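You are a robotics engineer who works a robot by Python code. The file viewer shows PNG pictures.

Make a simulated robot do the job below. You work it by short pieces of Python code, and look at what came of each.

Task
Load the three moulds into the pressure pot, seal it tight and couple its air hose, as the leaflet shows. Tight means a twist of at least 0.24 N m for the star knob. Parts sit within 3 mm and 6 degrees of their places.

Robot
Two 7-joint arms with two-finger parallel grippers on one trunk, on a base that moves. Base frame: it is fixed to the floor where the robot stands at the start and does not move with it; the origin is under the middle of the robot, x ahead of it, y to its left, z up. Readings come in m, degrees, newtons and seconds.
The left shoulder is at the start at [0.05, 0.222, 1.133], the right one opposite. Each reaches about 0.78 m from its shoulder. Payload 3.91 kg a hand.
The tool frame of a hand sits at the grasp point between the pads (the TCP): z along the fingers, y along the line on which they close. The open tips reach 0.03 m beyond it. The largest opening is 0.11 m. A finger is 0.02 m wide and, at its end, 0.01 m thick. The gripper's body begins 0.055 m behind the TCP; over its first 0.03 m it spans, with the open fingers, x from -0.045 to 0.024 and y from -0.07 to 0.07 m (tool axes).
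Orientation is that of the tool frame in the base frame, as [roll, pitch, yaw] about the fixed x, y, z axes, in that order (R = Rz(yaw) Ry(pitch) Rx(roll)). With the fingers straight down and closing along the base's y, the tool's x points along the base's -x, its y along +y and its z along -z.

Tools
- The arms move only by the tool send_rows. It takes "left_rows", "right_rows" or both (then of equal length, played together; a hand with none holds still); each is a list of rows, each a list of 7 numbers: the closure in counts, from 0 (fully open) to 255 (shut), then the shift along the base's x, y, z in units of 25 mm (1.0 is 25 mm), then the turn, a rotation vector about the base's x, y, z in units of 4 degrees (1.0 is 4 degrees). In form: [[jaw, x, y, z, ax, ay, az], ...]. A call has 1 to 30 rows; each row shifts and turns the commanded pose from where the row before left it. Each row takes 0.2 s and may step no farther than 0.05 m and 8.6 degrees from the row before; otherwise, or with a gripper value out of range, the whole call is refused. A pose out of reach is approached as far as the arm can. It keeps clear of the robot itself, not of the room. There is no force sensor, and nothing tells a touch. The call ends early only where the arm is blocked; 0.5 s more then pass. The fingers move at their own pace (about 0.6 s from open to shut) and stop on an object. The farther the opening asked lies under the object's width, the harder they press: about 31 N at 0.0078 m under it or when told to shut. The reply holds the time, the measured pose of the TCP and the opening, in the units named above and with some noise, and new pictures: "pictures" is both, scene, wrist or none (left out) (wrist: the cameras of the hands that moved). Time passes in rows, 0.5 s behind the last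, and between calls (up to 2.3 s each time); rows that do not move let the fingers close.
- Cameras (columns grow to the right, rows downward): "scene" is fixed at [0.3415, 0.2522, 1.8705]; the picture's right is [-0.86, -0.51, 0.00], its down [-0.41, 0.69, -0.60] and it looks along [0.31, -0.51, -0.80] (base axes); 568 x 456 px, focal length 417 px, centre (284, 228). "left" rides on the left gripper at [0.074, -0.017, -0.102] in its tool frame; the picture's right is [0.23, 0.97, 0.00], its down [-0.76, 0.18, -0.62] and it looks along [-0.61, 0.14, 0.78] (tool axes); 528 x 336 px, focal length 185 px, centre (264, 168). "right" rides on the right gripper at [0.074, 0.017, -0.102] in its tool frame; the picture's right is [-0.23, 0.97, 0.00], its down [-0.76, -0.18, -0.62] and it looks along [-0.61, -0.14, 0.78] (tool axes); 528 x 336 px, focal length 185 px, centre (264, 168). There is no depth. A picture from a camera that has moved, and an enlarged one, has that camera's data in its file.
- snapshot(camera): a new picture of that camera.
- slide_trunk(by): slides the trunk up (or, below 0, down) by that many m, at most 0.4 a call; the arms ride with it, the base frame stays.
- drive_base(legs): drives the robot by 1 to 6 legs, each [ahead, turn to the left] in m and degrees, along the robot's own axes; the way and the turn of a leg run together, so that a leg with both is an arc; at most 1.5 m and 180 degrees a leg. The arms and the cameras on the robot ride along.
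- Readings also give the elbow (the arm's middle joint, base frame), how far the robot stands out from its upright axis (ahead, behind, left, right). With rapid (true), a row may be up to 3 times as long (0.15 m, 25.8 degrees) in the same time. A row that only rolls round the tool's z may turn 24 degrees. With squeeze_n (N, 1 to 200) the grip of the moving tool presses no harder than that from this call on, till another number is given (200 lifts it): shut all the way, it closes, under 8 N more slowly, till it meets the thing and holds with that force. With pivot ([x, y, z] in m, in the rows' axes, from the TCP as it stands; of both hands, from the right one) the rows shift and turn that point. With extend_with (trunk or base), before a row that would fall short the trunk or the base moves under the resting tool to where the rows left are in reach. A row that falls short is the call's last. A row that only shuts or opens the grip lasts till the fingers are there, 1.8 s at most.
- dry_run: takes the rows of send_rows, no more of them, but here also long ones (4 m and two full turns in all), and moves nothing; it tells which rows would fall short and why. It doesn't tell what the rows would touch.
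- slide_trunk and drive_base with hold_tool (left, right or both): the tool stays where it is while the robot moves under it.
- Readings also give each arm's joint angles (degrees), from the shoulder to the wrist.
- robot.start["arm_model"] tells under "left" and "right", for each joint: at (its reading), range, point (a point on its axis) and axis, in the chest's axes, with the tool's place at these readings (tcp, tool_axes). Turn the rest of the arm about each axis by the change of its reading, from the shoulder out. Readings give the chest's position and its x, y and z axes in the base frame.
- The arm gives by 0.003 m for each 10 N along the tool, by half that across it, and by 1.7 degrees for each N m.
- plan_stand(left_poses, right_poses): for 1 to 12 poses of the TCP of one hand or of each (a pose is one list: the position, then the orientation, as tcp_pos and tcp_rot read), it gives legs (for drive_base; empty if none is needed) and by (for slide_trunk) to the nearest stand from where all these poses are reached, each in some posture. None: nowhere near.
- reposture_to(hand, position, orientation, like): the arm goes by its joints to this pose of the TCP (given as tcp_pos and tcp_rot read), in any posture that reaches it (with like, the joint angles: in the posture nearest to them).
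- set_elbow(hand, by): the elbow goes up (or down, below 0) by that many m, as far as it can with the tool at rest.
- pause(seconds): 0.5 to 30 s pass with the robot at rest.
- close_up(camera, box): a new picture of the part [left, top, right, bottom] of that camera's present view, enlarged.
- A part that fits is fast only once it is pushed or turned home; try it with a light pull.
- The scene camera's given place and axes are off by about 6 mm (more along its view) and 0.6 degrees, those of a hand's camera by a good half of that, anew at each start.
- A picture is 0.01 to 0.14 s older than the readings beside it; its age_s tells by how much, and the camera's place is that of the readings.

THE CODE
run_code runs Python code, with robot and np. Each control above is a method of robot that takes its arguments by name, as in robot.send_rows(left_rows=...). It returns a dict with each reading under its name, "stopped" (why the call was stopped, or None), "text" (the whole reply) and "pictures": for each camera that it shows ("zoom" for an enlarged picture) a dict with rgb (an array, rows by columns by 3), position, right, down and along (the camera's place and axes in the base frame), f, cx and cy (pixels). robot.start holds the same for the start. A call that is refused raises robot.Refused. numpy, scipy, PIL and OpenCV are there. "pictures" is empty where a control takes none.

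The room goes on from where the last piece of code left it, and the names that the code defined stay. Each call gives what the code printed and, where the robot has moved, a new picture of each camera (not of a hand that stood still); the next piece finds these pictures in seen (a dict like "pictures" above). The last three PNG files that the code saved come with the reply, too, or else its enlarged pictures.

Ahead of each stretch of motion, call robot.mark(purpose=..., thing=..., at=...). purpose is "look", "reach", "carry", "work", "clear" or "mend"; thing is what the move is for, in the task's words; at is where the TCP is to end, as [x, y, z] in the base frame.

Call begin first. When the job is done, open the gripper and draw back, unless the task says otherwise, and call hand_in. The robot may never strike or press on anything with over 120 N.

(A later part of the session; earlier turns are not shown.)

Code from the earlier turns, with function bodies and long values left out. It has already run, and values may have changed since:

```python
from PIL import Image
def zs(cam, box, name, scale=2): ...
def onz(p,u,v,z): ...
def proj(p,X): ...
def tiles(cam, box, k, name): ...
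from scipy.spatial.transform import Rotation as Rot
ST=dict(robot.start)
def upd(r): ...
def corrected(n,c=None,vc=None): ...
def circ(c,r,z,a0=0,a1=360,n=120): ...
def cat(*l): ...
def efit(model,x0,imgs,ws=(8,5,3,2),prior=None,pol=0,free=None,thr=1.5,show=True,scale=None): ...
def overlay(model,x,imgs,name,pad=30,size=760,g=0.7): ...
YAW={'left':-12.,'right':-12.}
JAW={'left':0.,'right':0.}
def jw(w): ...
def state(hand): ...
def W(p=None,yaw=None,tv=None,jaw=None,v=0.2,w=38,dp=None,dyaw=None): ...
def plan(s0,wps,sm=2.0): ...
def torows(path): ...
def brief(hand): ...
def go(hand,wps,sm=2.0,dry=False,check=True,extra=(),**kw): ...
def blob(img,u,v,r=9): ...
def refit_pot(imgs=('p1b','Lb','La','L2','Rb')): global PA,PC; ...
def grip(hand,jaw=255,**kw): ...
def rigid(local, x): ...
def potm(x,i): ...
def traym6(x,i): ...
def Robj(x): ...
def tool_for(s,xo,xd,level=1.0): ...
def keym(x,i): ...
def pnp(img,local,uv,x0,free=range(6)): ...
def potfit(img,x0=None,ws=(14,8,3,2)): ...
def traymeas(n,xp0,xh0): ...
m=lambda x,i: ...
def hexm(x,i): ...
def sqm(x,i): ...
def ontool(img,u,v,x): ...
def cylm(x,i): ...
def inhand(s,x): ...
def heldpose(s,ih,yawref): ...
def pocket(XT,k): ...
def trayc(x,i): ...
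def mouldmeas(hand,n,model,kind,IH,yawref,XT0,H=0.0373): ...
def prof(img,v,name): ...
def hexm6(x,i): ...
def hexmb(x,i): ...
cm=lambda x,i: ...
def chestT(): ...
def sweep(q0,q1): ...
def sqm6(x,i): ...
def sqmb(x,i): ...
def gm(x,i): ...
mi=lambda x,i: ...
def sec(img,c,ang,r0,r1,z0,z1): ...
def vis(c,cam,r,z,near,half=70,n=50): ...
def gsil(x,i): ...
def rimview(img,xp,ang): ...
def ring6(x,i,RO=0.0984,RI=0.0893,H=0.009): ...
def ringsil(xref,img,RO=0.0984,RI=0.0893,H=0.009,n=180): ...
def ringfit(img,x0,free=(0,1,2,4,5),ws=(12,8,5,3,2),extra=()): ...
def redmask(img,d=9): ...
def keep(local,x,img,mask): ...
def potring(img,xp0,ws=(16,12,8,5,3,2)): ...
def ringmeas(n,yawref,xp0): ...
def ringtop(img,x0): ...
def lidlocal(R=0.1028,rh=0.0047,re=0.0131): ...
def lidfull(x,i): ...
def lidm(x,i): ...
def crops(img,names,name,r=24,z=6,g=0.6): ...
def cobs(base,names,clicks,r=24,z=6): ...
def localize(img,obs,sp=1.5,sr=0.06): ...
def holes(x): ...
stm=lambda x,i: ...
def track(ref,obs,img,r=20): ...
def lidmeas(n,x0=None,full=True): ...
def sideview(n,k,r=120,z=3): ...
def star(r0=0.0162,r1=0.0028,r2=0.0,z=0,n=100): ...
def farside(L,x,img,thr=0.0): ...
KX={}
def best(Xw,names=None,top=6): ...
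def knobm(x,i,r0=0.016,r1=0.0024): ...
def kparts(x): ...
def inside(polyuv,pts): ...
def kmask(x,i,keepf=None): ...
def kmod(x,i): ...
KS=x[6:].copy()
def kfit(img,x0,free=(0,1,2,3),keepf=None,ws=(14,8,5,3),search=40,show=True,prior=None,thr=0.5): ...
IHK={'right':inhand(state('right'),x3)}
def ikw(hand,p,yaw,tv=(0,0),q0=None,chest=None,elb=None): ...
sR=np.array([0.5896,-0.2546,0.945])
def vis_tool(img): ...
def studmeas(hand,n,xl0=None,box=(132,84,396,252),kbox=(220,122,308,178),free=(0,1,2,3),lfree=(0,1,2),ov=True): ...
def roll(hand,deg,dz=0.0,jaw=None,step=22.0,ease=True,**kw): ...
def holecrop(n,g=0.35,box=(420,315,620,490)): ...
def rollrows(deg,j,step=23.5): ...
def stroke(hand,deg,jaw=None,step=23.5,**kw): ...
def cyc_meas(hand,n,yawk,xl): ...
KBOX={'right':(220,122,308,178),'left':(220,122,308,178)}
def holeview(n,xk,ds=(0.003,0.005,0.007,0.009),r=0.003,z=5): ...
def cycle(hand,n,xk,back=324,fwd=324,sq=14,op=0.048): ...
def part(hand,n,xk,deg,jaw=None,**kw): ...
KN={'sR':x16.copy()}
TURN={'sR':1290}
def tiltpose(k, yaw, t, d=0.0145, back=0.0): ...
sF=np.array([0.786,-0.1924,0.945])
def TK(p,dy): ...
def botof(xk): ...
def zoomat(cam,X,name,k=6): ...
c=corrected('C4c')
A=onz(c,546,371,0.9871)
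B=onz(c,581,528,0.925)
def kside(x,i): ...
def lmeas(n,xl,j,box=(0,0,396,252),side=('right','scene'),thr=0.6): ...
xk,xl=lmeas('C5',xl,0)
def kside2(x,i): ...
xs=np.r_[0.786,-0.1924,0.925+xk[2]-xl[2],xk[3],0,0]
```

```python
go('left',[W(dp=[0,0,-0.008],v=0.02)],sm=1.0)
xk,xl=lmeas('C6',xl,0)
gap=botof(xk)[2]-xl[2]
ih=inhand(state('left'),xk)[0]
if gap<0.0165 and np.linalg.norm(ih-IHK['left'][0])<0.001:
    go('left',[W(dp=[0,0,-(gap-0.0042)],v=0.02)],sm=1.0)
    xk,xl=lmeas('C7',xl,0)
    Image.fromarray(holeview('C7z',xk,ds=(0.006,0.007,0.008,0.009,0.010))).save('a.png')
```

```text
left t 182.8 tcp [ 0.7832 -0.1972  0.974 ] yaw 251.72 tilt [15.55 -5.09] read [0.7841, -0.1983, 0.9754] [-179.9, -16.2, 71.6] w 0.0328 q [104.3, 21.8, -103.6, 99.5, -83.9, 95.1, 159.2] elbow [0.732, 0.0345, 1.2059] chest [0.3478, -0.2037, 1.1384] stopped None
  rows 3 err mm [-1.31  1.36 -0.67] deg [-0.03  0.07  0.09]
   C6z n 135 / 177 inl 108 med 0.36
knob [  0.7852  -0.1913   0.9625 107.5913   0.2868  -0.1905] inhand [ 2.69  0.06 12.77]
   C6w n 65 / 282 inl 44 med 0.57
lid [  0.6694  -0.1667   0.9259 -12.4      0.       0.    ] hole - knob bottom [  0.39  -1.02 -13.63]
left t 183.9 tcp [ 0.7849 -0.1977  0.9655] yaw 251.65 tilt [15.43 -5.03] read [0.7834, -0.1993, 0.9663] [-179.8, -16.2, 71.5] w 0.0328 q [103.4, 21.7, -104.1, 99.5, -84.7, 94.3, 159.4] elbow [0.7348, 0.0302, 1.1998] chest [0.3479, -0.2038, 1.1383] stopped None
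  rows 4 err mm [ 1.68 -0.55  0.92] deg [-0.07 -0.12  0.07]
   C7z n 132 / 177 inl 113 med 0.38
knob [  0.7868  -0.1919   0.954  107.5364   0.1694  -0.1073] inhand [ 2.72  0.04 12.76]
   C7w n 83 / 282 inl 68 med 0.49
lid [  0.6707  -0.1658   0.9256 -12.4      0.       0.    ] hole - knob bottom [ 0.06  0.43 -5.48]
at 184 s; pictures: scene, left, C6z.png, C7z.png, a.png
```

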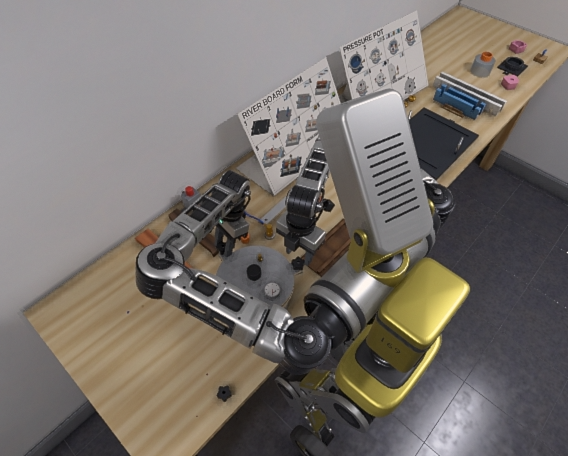

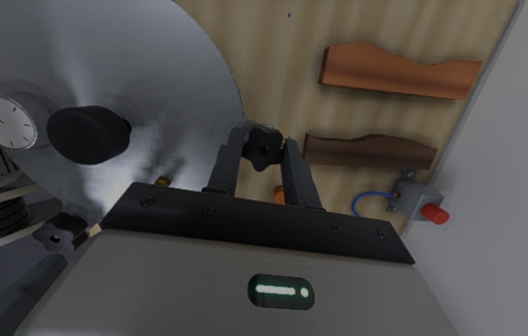

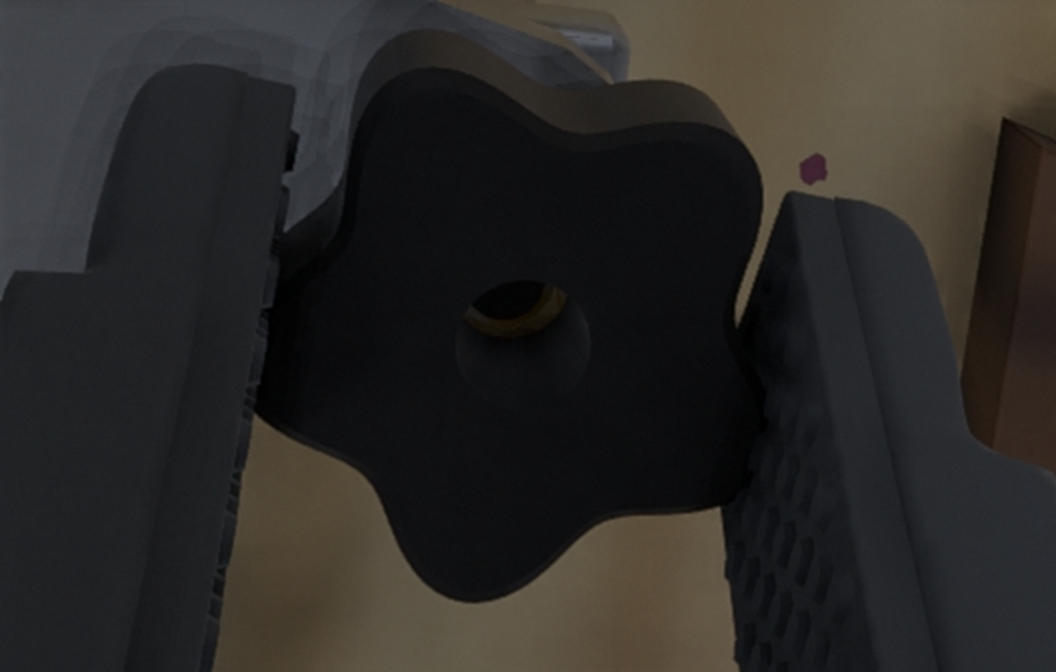

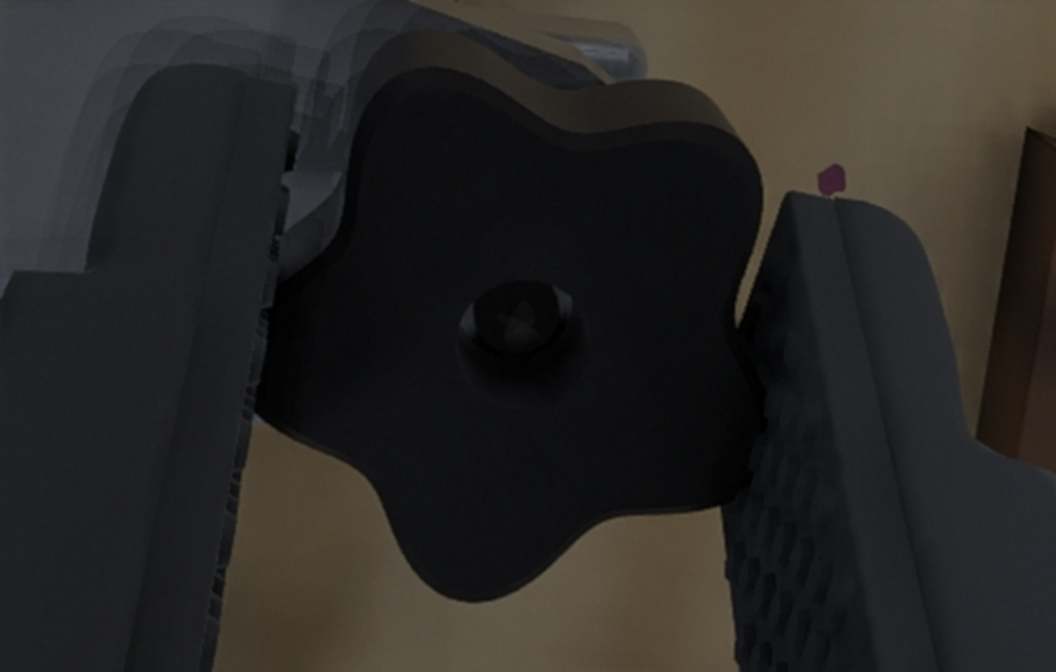

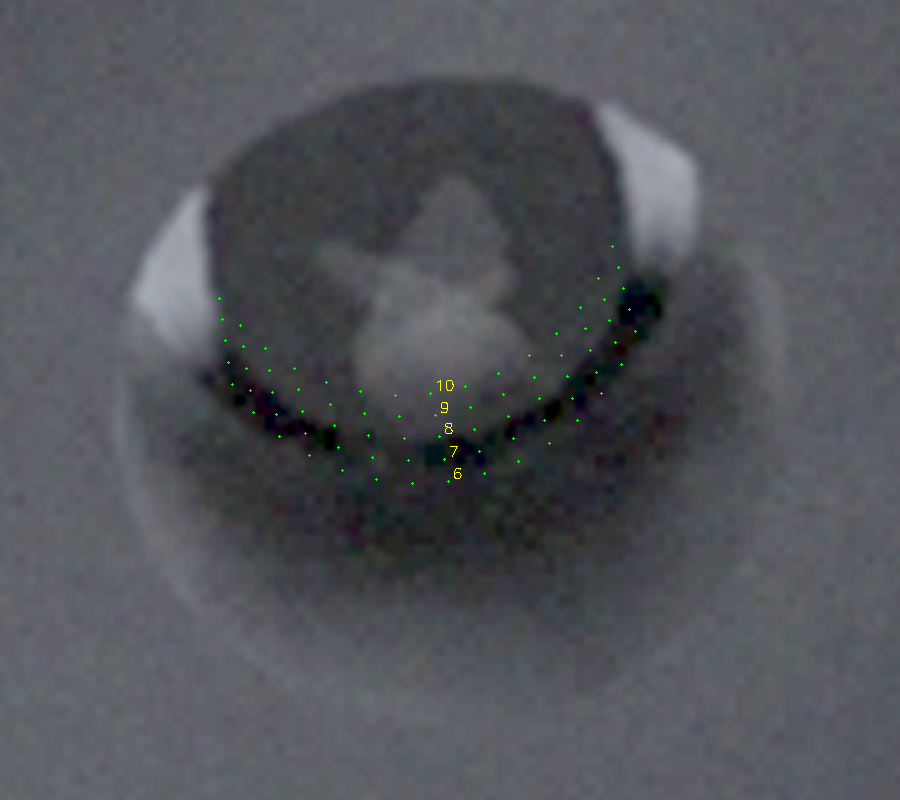

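```python
robot.mark(purpose='work',thing='star knob',at=[0.786,-0.1924,0.964])
s=state('left'); off=xk[:3]-s[:3]
# open and stand the hand up in one motion
go('left',[W(jaw=jw(0.047),dp=[0,0,0.0002],v=0.001),W(s[:3]+off+[0,0,0.0135],xk[3]+144,(0,0),w=25)],sm=1.0)
zs('left',list(KBOX['left']),'C8z')
s=state('left'); xk=kfit('C8z',np.r_[xk[:4],0,0]); print(xk,inhand(s,xk)[0]*1000,(xk[3]-s[3]+18)%36-18)
Image.fromarray(holeview('C8z',xk,ds=(0.006,0.007,0.008,0.009,0.010))).save('a.png')
```

```text
left t 185.8 tcp [ 0.7863 -0.1919  0.9678] yaw 251.52 tilt [0.14 0.28] read [0.7865, -0.1919, 0.9685] [-179.9, 0.0, 71.6] w 0.0469 q [100.2, 32.8, -98.8, 103.5, -82.2, 85.0, 153.5] elbow [0.729, 0.091, 1.1797] chest [0.3477, -0.2037, 1.1384] stopped None
  rows 6 err mm [-0.48 -0.07  0.21] deg [-0.01  0.14  0.28]
   C8z n 140 / 169 inl 125 med 0.31
[  0.7859  -0.1925   0.9542 107.4212   0.       0.    ] [-0.7326 -0.1875 13.5231] -0.10354220579426965
at 186 s; pictures: scene, left, C8z.png, a.png
```

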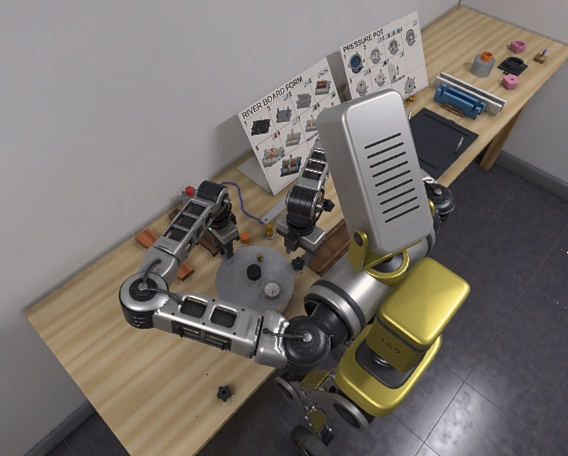

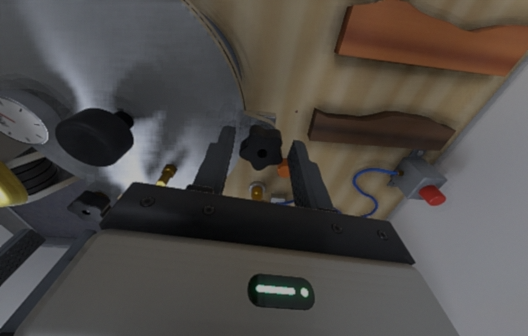

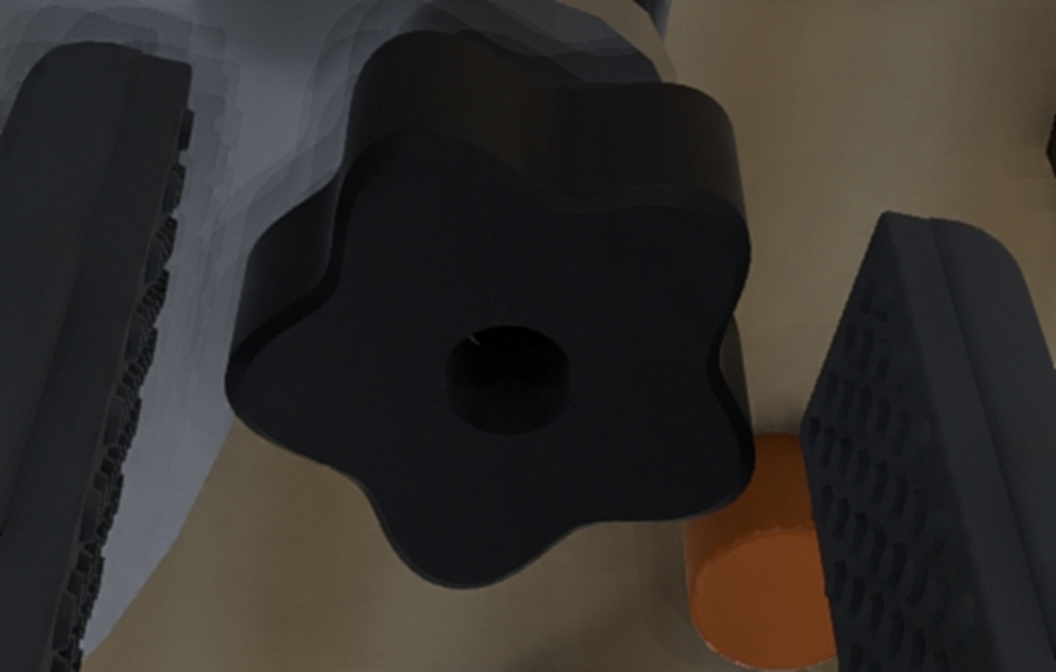

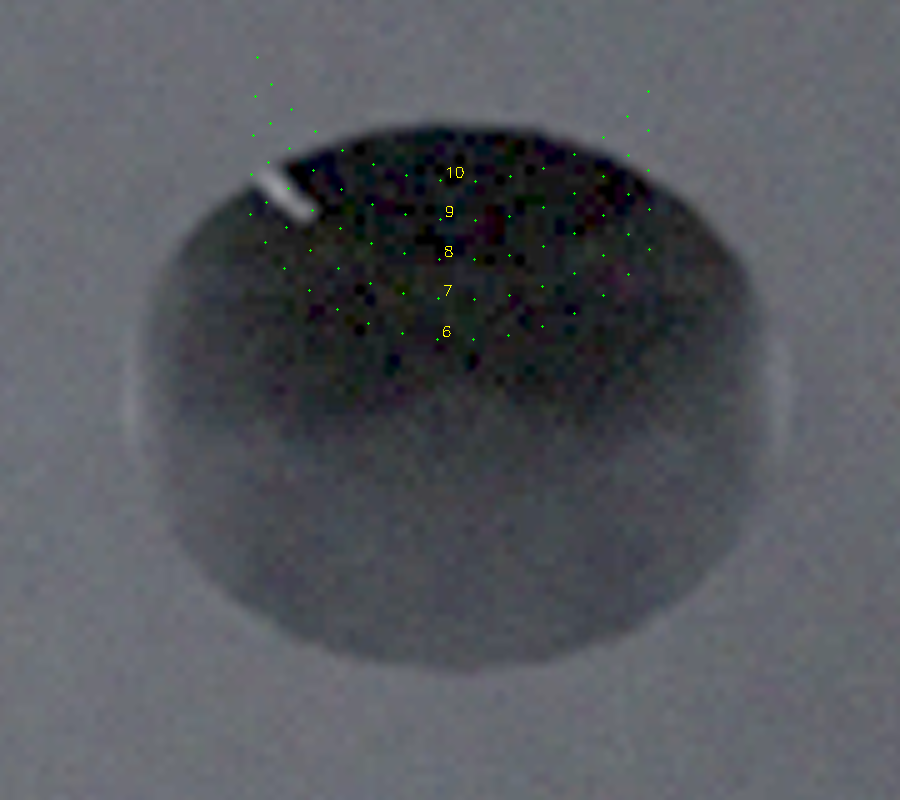

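```python
def start_stroke(hand,xk,deg,press=0.0025,sq=20):
    s=state(hand); d=(xk[:2]-s[:2])*0.8/0.025
    rows=[[255,float(d[0]),float(d[1]),0,0,0,0],[255,0,0,0,0,0,0],[255,0,0,-press/0.025,0,0,0]]+rollrows(deg,255)
    print(robot.dry_run(**{hand+'_rows':rows})['text'])
    r=upd(robot.send_rows(**{hand+'_rows':rows},pictures='none',squeeze_n=sq)); JAW[hand]=255; YAW[hand]+=deg
    brief(hand)
    if r.get('stopped'): print(r['text'])
def kcheck(hand,n,yawk,ds=(0.002,0.003,0.004,0.005,0.006,0.007,0.008)):
    zs(hand,list(KBOX[hand]),n)
    s=state(hand); x=kfit(n,np.r_[s[0],s[1],s[2]-0.013,yawk,0,0]); print('knob',x.round(4),'inhand',(inhand(s,x)[0]*1000).round(2),'lag %.1f'%(x[3]-yawk),'rel %.1f'%((x[3]-s[3]+18)%36-18))
    Image.fromarray(holeview(n,x,ds=ds)).save('a.png')
    return x
start_stroke('left',xk,-315)
xf=kcheck('left','C9z',xk[3]-315); TURN['sF']=315
```

```text
every row is in reach
left t 190.5 tcp [ 0.7859 -0.1922  0.9664] yaw -63.46 tilt [-0.07  0.09] read [0.785, -0.193, 0.9673] [-179.9, 0.2, 116.4] w 0.0331 q [94.0, 33.3, -91.0, 103.7, -86.4, 90.1, -160.9] elbow [0.7314, 0.0918, 1.1544] chest [0.3487, -0.2046, 1.1353] stopped None
   C9z n 122 / 168 inl 106 med 0.3
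knob [   0.786    -0.1923    0.9529 -207.5635    0.        0.    ] inhand [-0.04  0.07 13.47] lag 0.0 rel -0.1
at 191 s; pictures: scene, left, C9z.png, a.png
```

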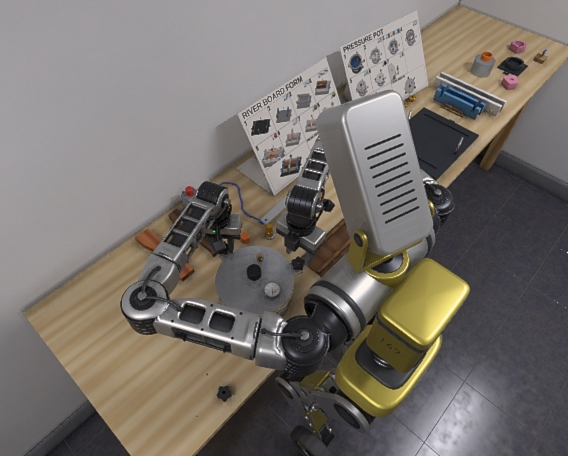

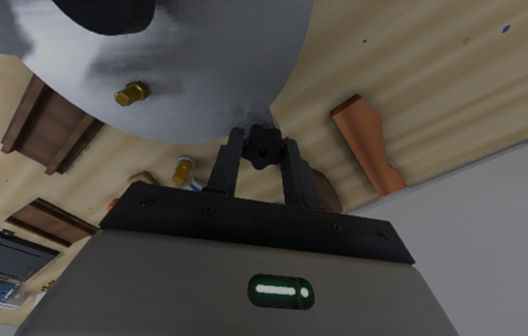

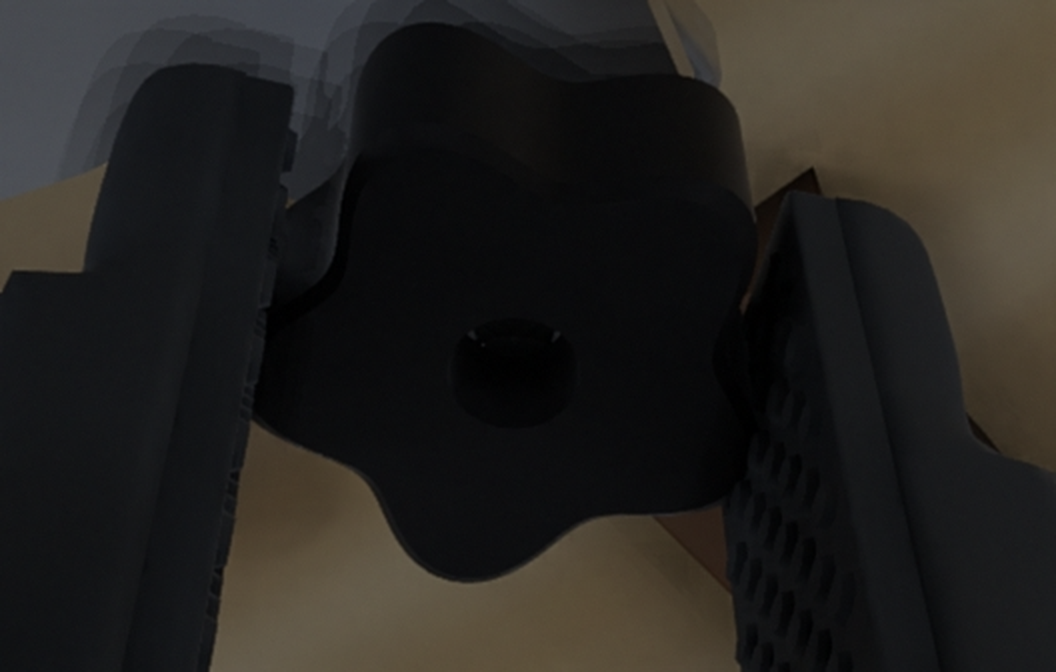

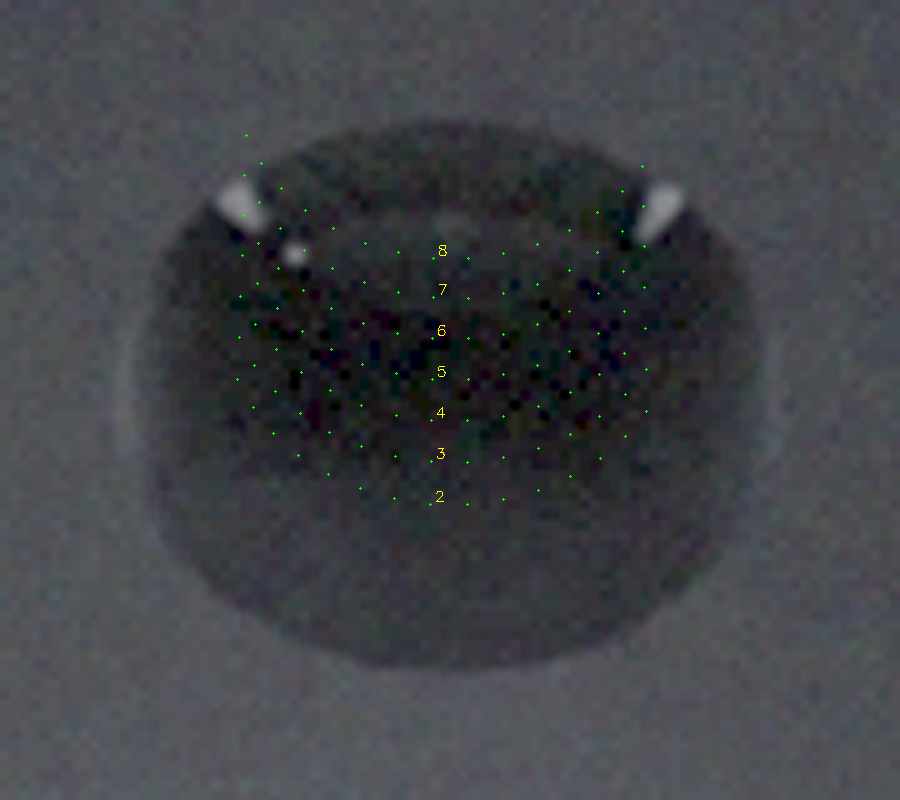

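```python
for k in range(2):
    stroke('left',324,jw(0.048),squeeze_n=200)
    stroke('left',-324,255,squeeze_n=14)
    xf=kcheck('left','C1%dz'%k,xf[3]-324); TURN['sF']+=324
```

```text
left t 194.4 tcp [ 0.7862 -0.1928  0.9648] yaw 260.87 turned 324.33 of 324.0 tilt [-0.04 -0.19] w 0.0484 q [100.6, 32.7, -99.3, 103.9, -82.3, 84.4, 163.0] stopped None
left t 199.1 tcp [ 0.7847 -0.1924  0.9636] yaw -63.57 turned -324.44 of -324.0 tilt [-0.1  -0.17] w 0.033 q [94.2, 33.3, -91.3, 104.0, -86.6, 90.0, -160.7] stopped None
   C10z n 138 / 177 inl 114 med 0.48
knob [   0.7847   -0.192     0.9516 -531.4615    0.        0.    ] inhand [ 0.4   0.14 12.08] lag 0.1 rel 0.1
left t 202.9 tcp [ 0.7858 -0.1921  0.9647] yaw 260.51 turned 324.08 of 324.0 tilt [ 0.08 -0.22] w 0.0481 q [101.1, 32.6, -99.8, 103.9, -82.0, 84.1, 162.8] stopped None
left t 207.4 tcp [ 0.7858 -0.1918  0.9638] yaw -63.59 turned -324.10 of -324.0 tilt [-0.08 -0.2 ] w 0.0335 q [92.7, 33.3, -90.3, 104.0, -87.8, 90.5, -160.7] stopped None
   C11z n 125 / 168 inl 98 med 0.37
knob [   0.7857   -0.1914    0.9509 -855.5104    0.        0.    ] inhand [ 0.44  0.1  12.94] lag -0.0 rel 0.1
at 207 s; pictures: scene, C10z.png, C11z.png, a.png
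```

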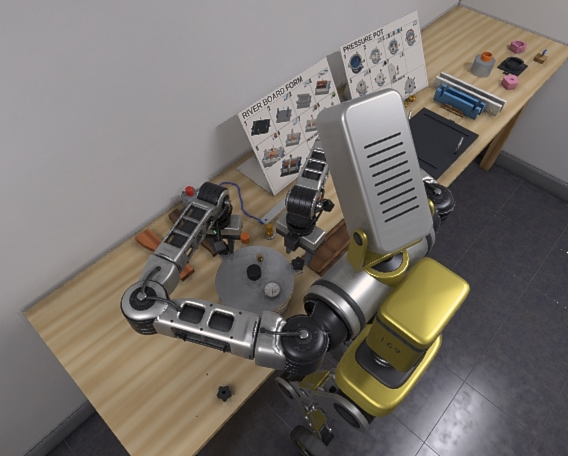

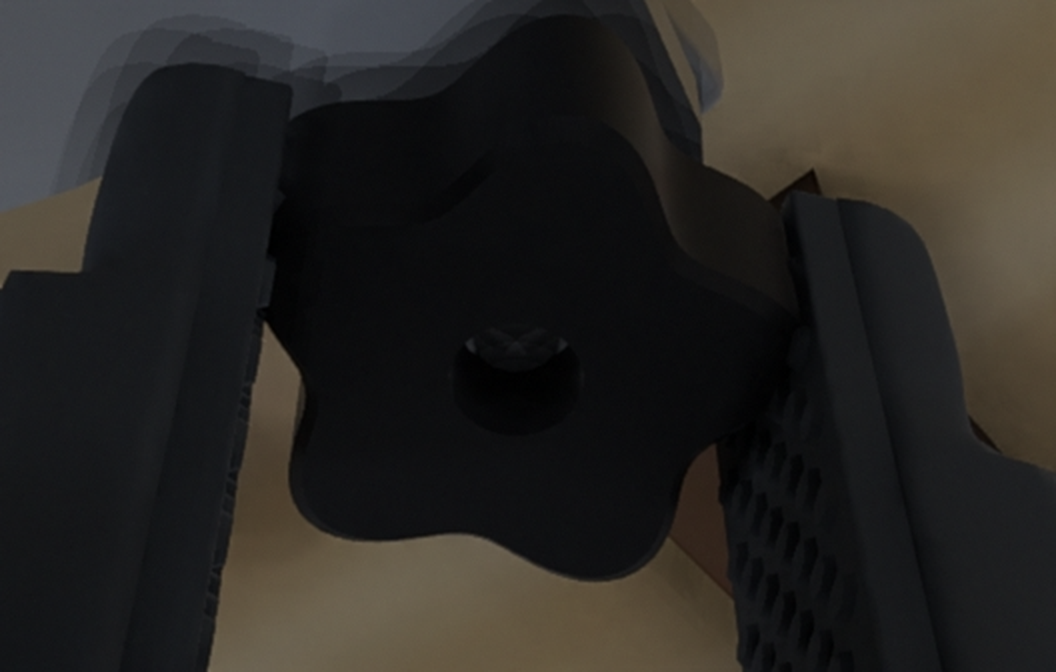

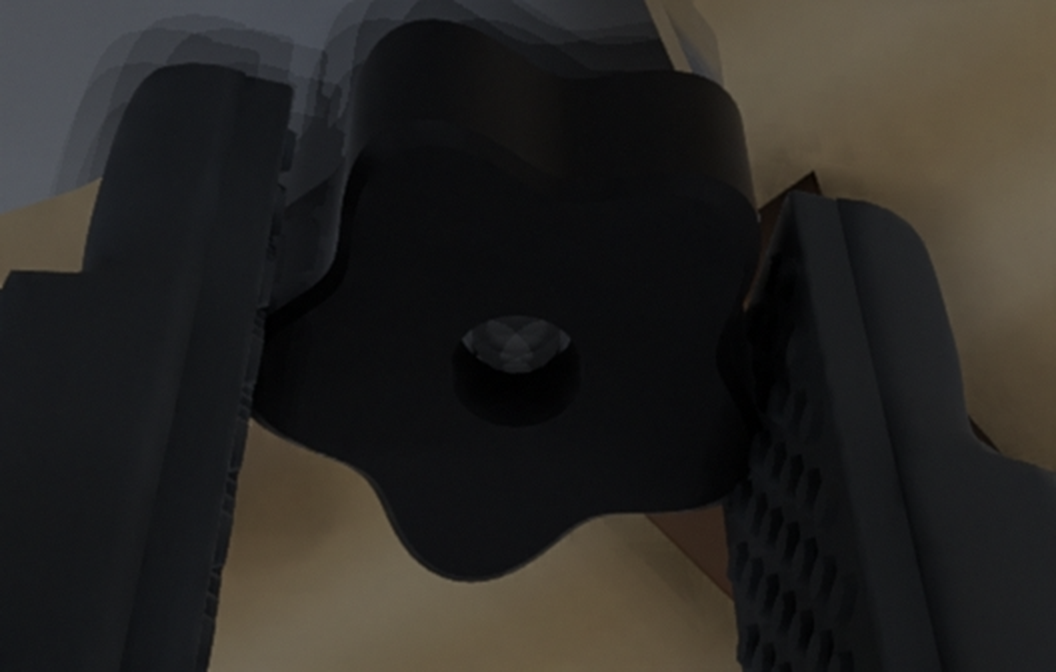

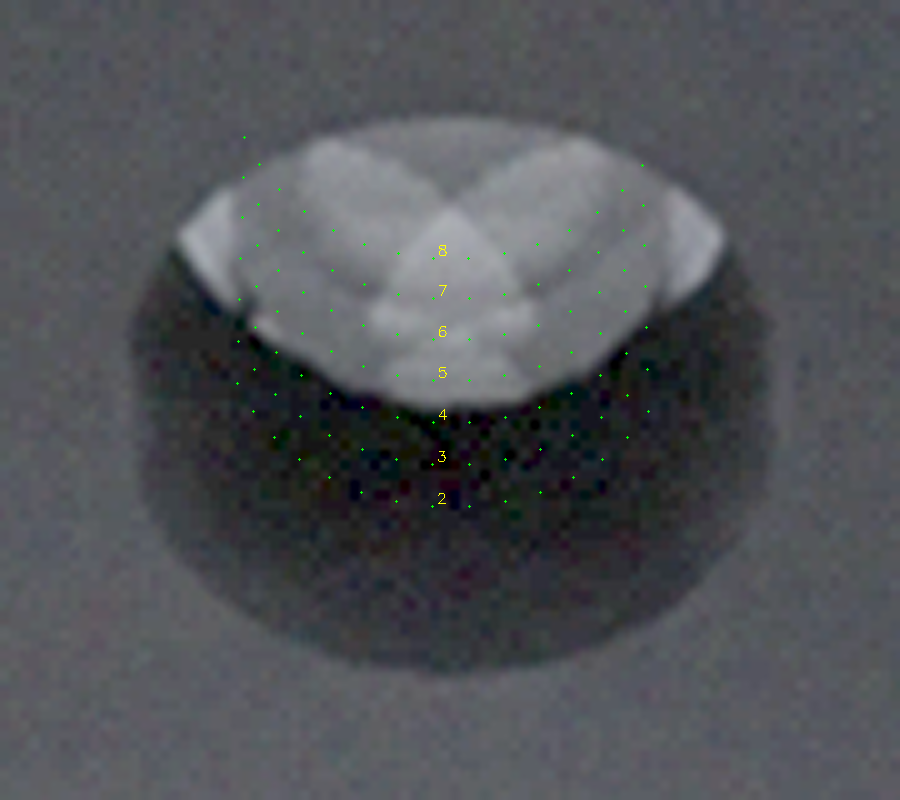

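```python
stroke('left',324,jw(0.048),squeeze_n=200)
stroke('left',-324,255,squeeze_n=10)
xf=kcheck('left','C12z',xf[3]-324); TURN['sF']+=324; KN['sF']=xf.copy()
kA=KX['kA'][:3].copy(); U=np.array([np.cos(np.radians(-12.25)),np.sin(np.radians(-12.25)),0]); cb=np.array(ST['chest position'])-0.08*U
for yw in (126.9,162.9): print('kA',yw,ikw('left',[kA[0],kA[1],0.836],yw,chest=cb,q0=[90,60,-95,130,-85,70,20]))
sL=np.array([0.6341,-0.0532,0.945])
for yw in (200,240): print('sL',yw,ikw('left',[sL[0],sL[1],0.97],yw,chest=cb,q0=[98,50,-95,130,-85,88,140]))
print('sR',ikw('right',[sR[0],sR[1],0.965],83,chest=cb),'sF by right',ikw('right',[sF[0],sF[1],0.965],20,chest=cb))
```

```text
left t 211.2 tcp [ 0.785  -0.192   0.9643] yaw 260.46 turned 324.06 of 324.0 tilt [-0.08 -0.31] w 0.0485 q [100.1, 32.8, -99.2, 104.1, -82.9, 84.3, 162.8] stopped None
left t 215.9 tcp [ 0.786  -0.1932  0.9635] yaw -63.76 turned -324.22 of -324.0 tilt [ 0.03 -0.15] w 0.0336 q [93.1, 33.2, -90.1, 103.8, -87.2, 90.9, -161.0] stopped None
   C12z n 138 / 177 inl 117 med 0.46
knob [    0.7861    -0.1932     0.9492 -1179.8771     0.         0.    ] inhand [-0.07  0.13 14.25] lag -0.4 rel -0.1
kA 126.9 (array([  78.7,   91.9, -105.8,  133.7, -109.2,   70.5,    4.3]), np.float64(0.0), np.float64(0.0), array([0.437, 0.309, 1.128]))
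kA 162.9 (array([  78.9,   91.9, -106. ,  133.7, -109.2,   70.5,   40.2]), np.float64(0.0), np.float64(0.0), array([0.437, 0.309, 1.128]))
sL 200 (array([ 98.6,  60.9, -93.9, 131.1, -84.5,  89.9, 102.4]), np.float64(0.0), np.float64(0.0), array([0.576, 0.23 , 1.158]))
sL 240 (array([ 99.4,  60.8, -94.8, 131.1, -84.3,  89.6, 142.3]), np.float64(0.0), np.float64(0.0), array([0.576, 0.23 , 1.16 ]))
sR (array([  92.6,   15.1,  -88.6,  116.3,  -90. ,   92. , -169. ]), np.float64(9.7), np.float64(6.2), array([ 0.545, -0.534,  1.149])) sF by right (array([  91.4,  -14.9,  -87.4,   42.3,  -90.8,   92.5, -155.1]), np.float64(0.0), np.float64(0.0), array([ 0.568, -0.381,  1.143]))
at 216 s; pictures: scene, C12z.png, a.png
```

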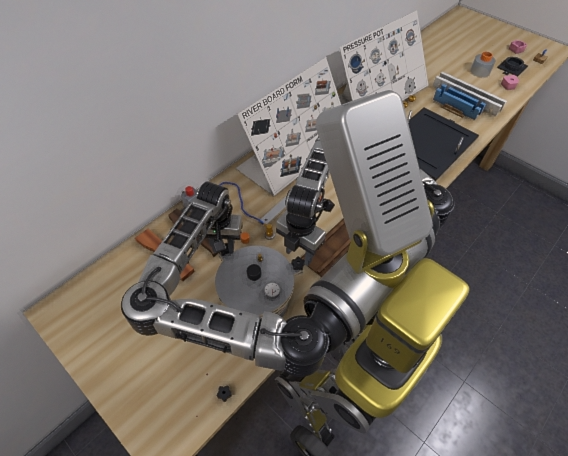

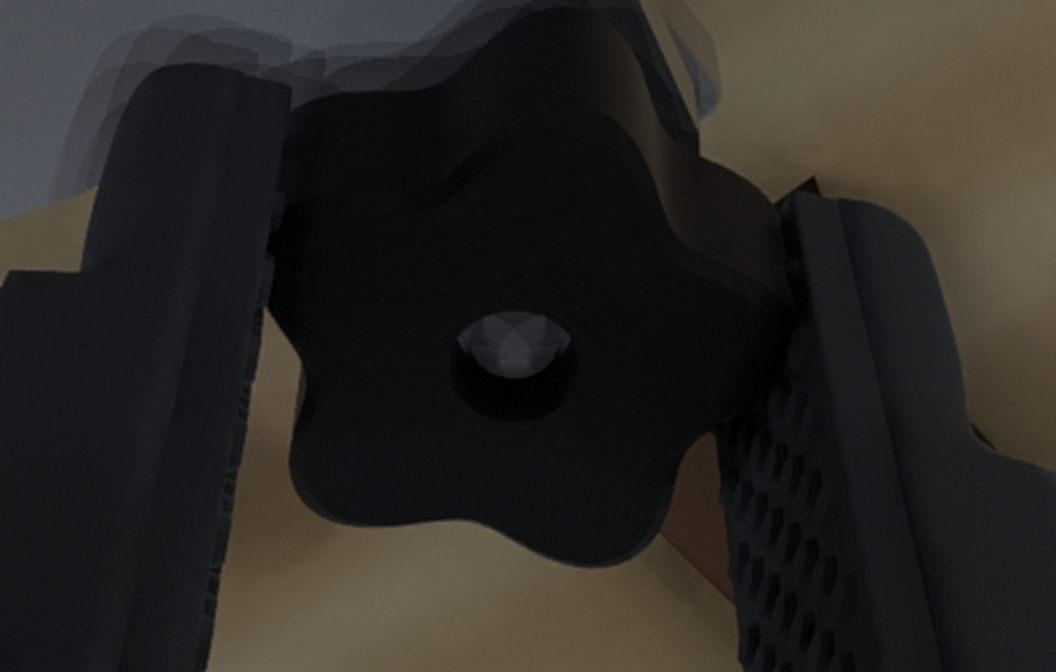

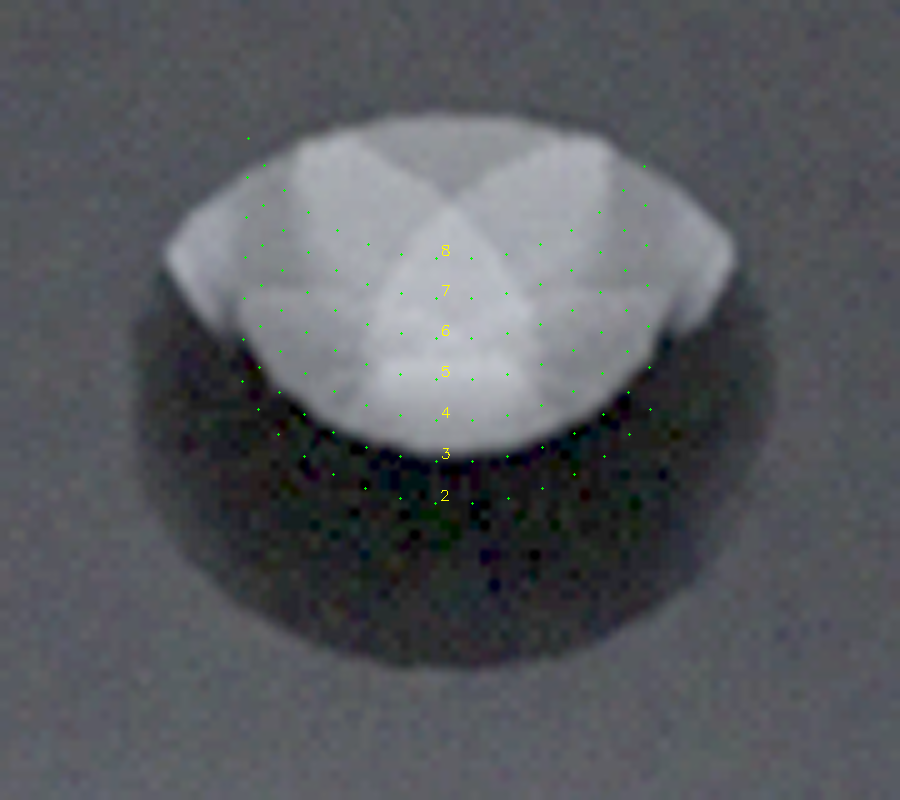

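```python
robot.mark(purpose='clear',thing='star knob',at=[0.785,-0.18,1.005])
grip('left',jw(0.048),squeeze_n=200)
robot.mark(purpose='reach',thing='star knob',at=[float(kA[0]),float(kA[1]),0.836])
pe=np.r_[kA[:2],0.878]+0.08*U
wps=[W(dp=[0,0,0.042],dyaw=12,v=0.12,w=41),W([0.775,-0.05,1.005],30,(0,0),w=41),W([0.70,0.06,0.97],100,(0,0),w=41),W(pe,126.9,(0,0),v=0.14,w=41)]
go('left',wps)
r=upd(robot.drive_base(legs=[[-0.08,0]])); print(r['text'])
brief('left'); brief('right')
zs('left',[220,92,308,148],'A1z')
xa=kfit('A1z',KX['kA'],search=60); s=state('left'); print(xa,inhand(s,xa)[0]*1000)
overlay(kmod,xa,['A1z'],'a',g=0.5,pad=120)
```

```text
left t 216.4 tcp [ 0.7856 -0.1923  0.9648] yaw -63.74 tilt [ 0.05 -0.03] read [0.7848, -0.1923, 0.966] [-180.0, 0.0, 116.1] w 0.0479 q [93.2, 33.2, -90.0, 103.7, -87.1, 91.0, -161.1] elbow [0.7291, 0.0905, 1.1476] chest [0.3481, -0.2043, 1.1355] stopped None
left t 222.1 tcp [0.6785 0.0753 0.8795] yaw 127.20 tilt [-0.03  0.12] read [0.677, 0.0753, 0.8795] [179.9, 0.1, -52.9] w 0.0479 q [86.3, 95.0, -102.7, 137.0, -101.9, 78.7, 2.6] elbow [0.4989, 0.2942, 1.1293] chest [0.3496, -0.2048, 1.1347] stopped None
  rows 26 err mm [ 1.91 -0.05  1.5 ] deg [ 0.3  -0.03  0.12]
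time: 223.4
left_tcp_pos: [0.5973, 0.0919, 0.8787]
left_tcp_rot: [-180.0, 0.1, -53.0]
left_grip_width: 0.0479
left_joint angles: [86.3, 95.1, -102.7, 137.1, -101.9, 78.7, 2.4]
left_elbow: [0.4213, 0.3093, 1.1319]
right_tcp_pos: [0.5112, -0.2372, 1.005]
right_tcp_rot: [-180.0, 0.2, -96.2]
right_grip_width: 0.0474
right_joint angles: [92.4, 12.3, -78.4, 125.8, -81.1, 98.2, -161.5]
right_elbow: [0.5508, -0.5157, 1.1492]
trunk travel left (down, up): [-0.376, 0.106]
robot x, y, heading: [0.2729, -0.191, -12.1]
stands out: [0.406, 0.293, 0.584, 0.331]
chest position: [0.2703, -0.187, 1.1339]
chest axes: [[0.9774, -0.2113, 0.0004], [0.2113, 0.9774, 0.0], [-0.0003, 0.0001, 1.0]]
left t 223.4 tcp [0.5999 0.0916 0.8792] yaw 127.16 tilt [-0.04  0.08] read [0.5973, 0.0919, 0.8787] [-180.0, 0.1, -53.0] w 0.0479 q [86.3, 95.1, -102.7, 137.1, -101.9, 78.7, 2.4] elbow [0.4213, 0.3093, 1.1319] chest [0.2703, -0.187, 1.1339] stopped None
right t 223.4 tcp [ 0.5118 -0.2375  1.0049] yaw 83.54 tilt [ 0.21 -0.04] read [0.5112, -0.2372, 1.005] [-180.0, 0.2, -96.2] w 0.0474 q [92.4, 12.3, -78.4, 125.8, -81.1, 98.2, -161.5] elbow [0.5508, -0.5157, 1.1492] chest [0.2703, -0.187, 1.1339] stopped None
   A1z n 145 / 171 inl 142 med 0.22
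[  0.5987   0.0923   0.824  -17.4718   0.       0.    ] [-1.2781  0.4216 55.1028]
at 223 s; pictures: scene, right, left, A1z.png, a.png
```

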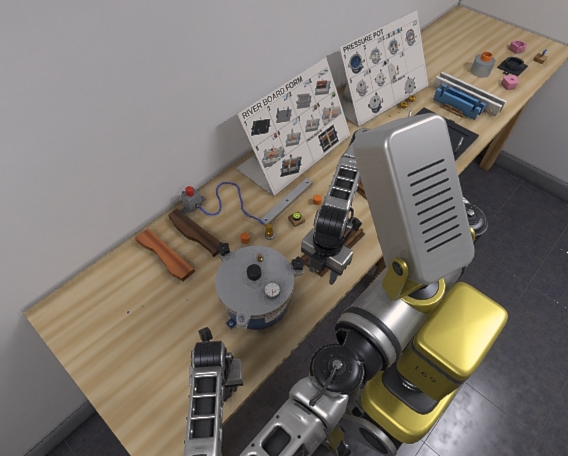

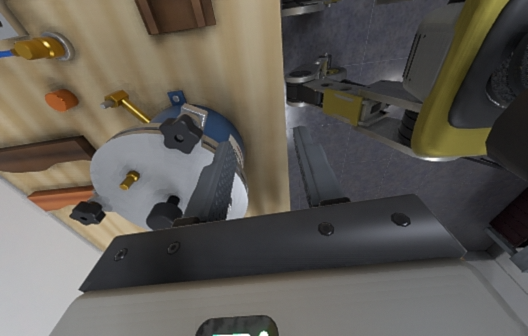

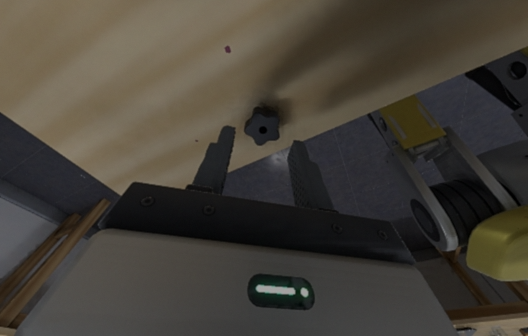

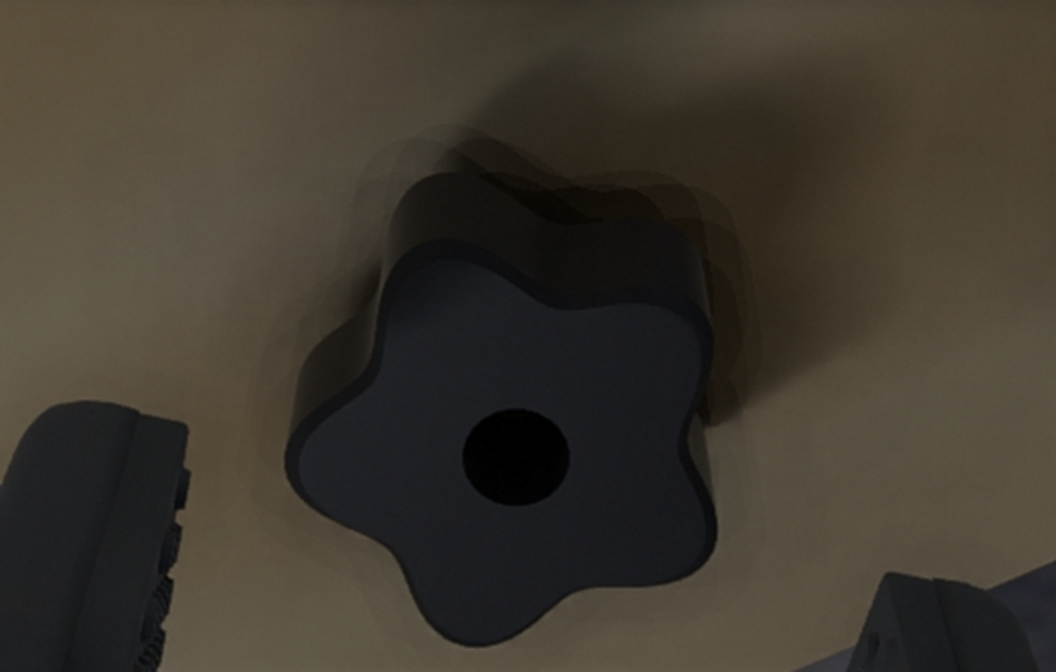

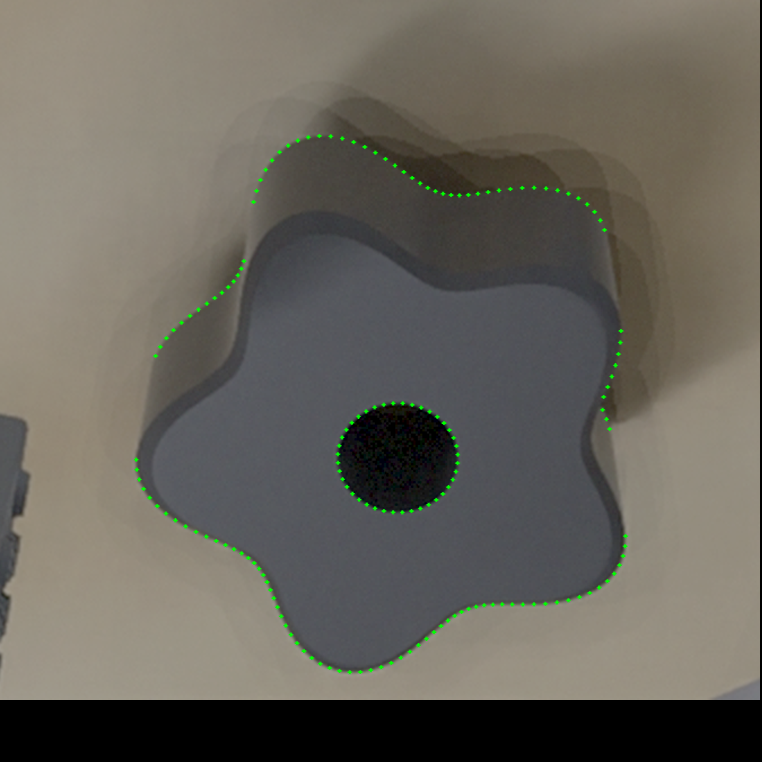

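```python
d=xa[:3]-s[:3]
go('left',[W(dp=[d[0]*0.7,d[1]*0.7,d[2]+0.0138],yaw=126.6,tv=(0,0),v=0.08)],sm=1.0)
zs('left',list(KBOX['left']),'A2z'); xa=kfit('A2z',xa); s=state('left'); ih=inhand(s,xa)[0]; print(xa,ih*1000)
if abs(ih[0])<0.0012 and abs(ih[1])<0.002:
    grip('left',255,squeeze_n=200)
    zs('left',list(KBOX['left']),'A3z'); xa=kfit('A3z',xa); s=state('left'); IHK['left']=inhand(s,xa); print(xa,IHK['left'][0]*1000)
```

```text
left t 224.6 tcp [0.5972 0.0919 0.8375] yaw 126.61 tilt [-0.07  0.15] read [0.5963, 0.0932, 0.8382] [179.9, 0.1, -53.4] w 0.0479 q [80.6, 92.3, -107.1, 134.2, -108.7, 71.3, 3.8] elbow [0.4342, 0.3115, 1.1279] chest [0.2701, -0.1869, 1.1339] stopped None
  rows 4 err mm [-1.92 -0.21 -0.36] deg [ 0.01 -0.07  0.15]
   A2z n 149 / 168 inl 146 med 0.25
[  0.5974   0.0919   0.8238 -17.4447   0.       0.    ] [ 0.074  -0.2388 13.7325]
left t 225.6 tcp [0.5971 0.0918 0.8374] yaw 126.61 tilt [-0.08  0.15] read [0.5962, 0.093, 0.8381] [179.9, 0.1, -53.4] w 0.0328 q [80.6, 92.3, -107.1, 134.3, -108.8, 71.2, 3.8] elbow [0.4342, 0.3115, 1.1279] chest [0.2702, -0.1869, 1.1339] stopped None
   A3z n 134 / 168 inl 124 med 0.23
[  0.597    0.0917   0.8238 -17.4815   0.       0.    ] [-0.0241  0.0585 13.5605]
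at 226 s; pictures: scene, left, A2z.png, A3z.png
```

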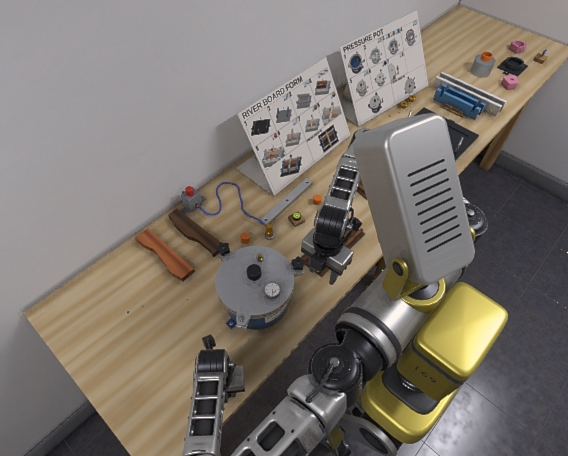

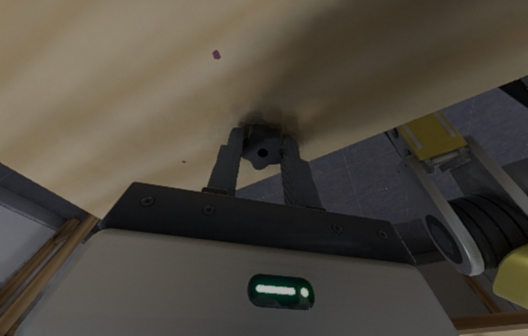

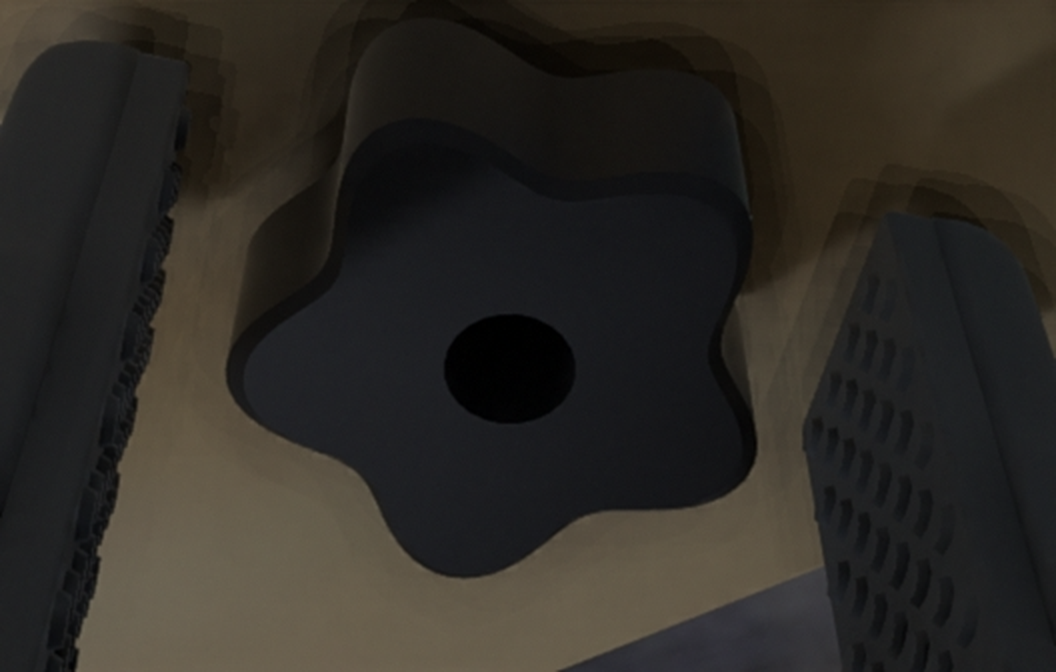

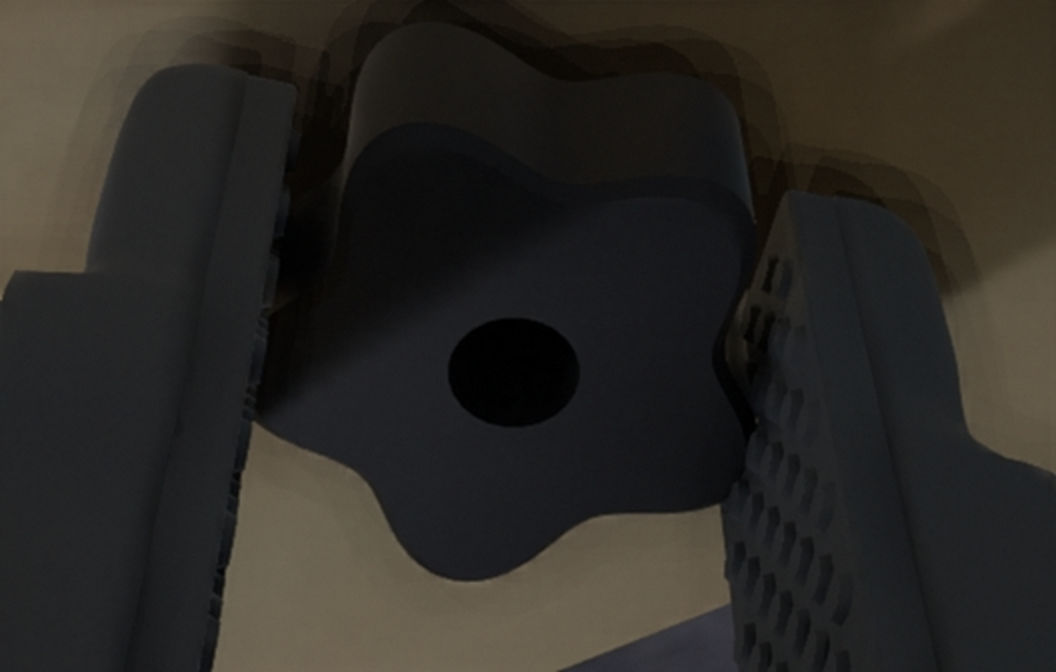

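```python
robot.mark(purpose='carry',thing='star knob',at=[float(sL[0]),float(sL[1]),0.968])
wps=[W(dp=[0.003,0,0.05],dyaw=15,v=0.15,w=41),W([0.622,0.06,0.985],195,(0,0),w=41),W([0.633,-0.025,1.013],245,(0,0),w=41),W([sL[0],sL[1],1.001],256,(0,0),v=0.08,w=41)]
go('left',wps)
xk,xl=lmeas('A4',np.r_[0.6701,-0.1669,0.925,-12.4,0,0],1,box=(132,84,396,252))
overlay(lidm,xl,['A4w'],'a',size=1100)
zoomat('left',sL-[0,0,0.015],'A4s'); zoomat('scene',sL+[0,0,0.005],'A4c')
```

```text
left t 229.8 tcp [ 0.6347 -0.052   1.0005] yaw 255.85 tilt [-0.03  0.59] read [0.6346, -0.0513, 1.0021] [-179.5, 0.2, 75.8] w 0.0328 q [100.4, 60.6, -89.1, 129.8, -79.1, 94.4, 157.7] elbow [0.5775, 0.2323, 1.1653] chest [0.2705, -0.188, 1.1356] stopped None
  rows 19 err mm [ 0.59  1.23 -0.54] deg [-0.15 -0.03  0.59]
   A4z n 131 / 168 inl 123 med 0.35
knob [  0.6346  -0.0522   0.9866 111.7517   0.0373   0.7453] inhand [-0.25  0.1  13.89]
   A4w n 126 / 282 inl 99 med 0.42
lid [  0.6688  -0.1666   0.925  -12.4      0.       0.    ] hole - knob bottom [ -1.42  -0.89 -38.58]
at 230 s; pictures: scene, left, a.png, A4s.png, A4c.png
```

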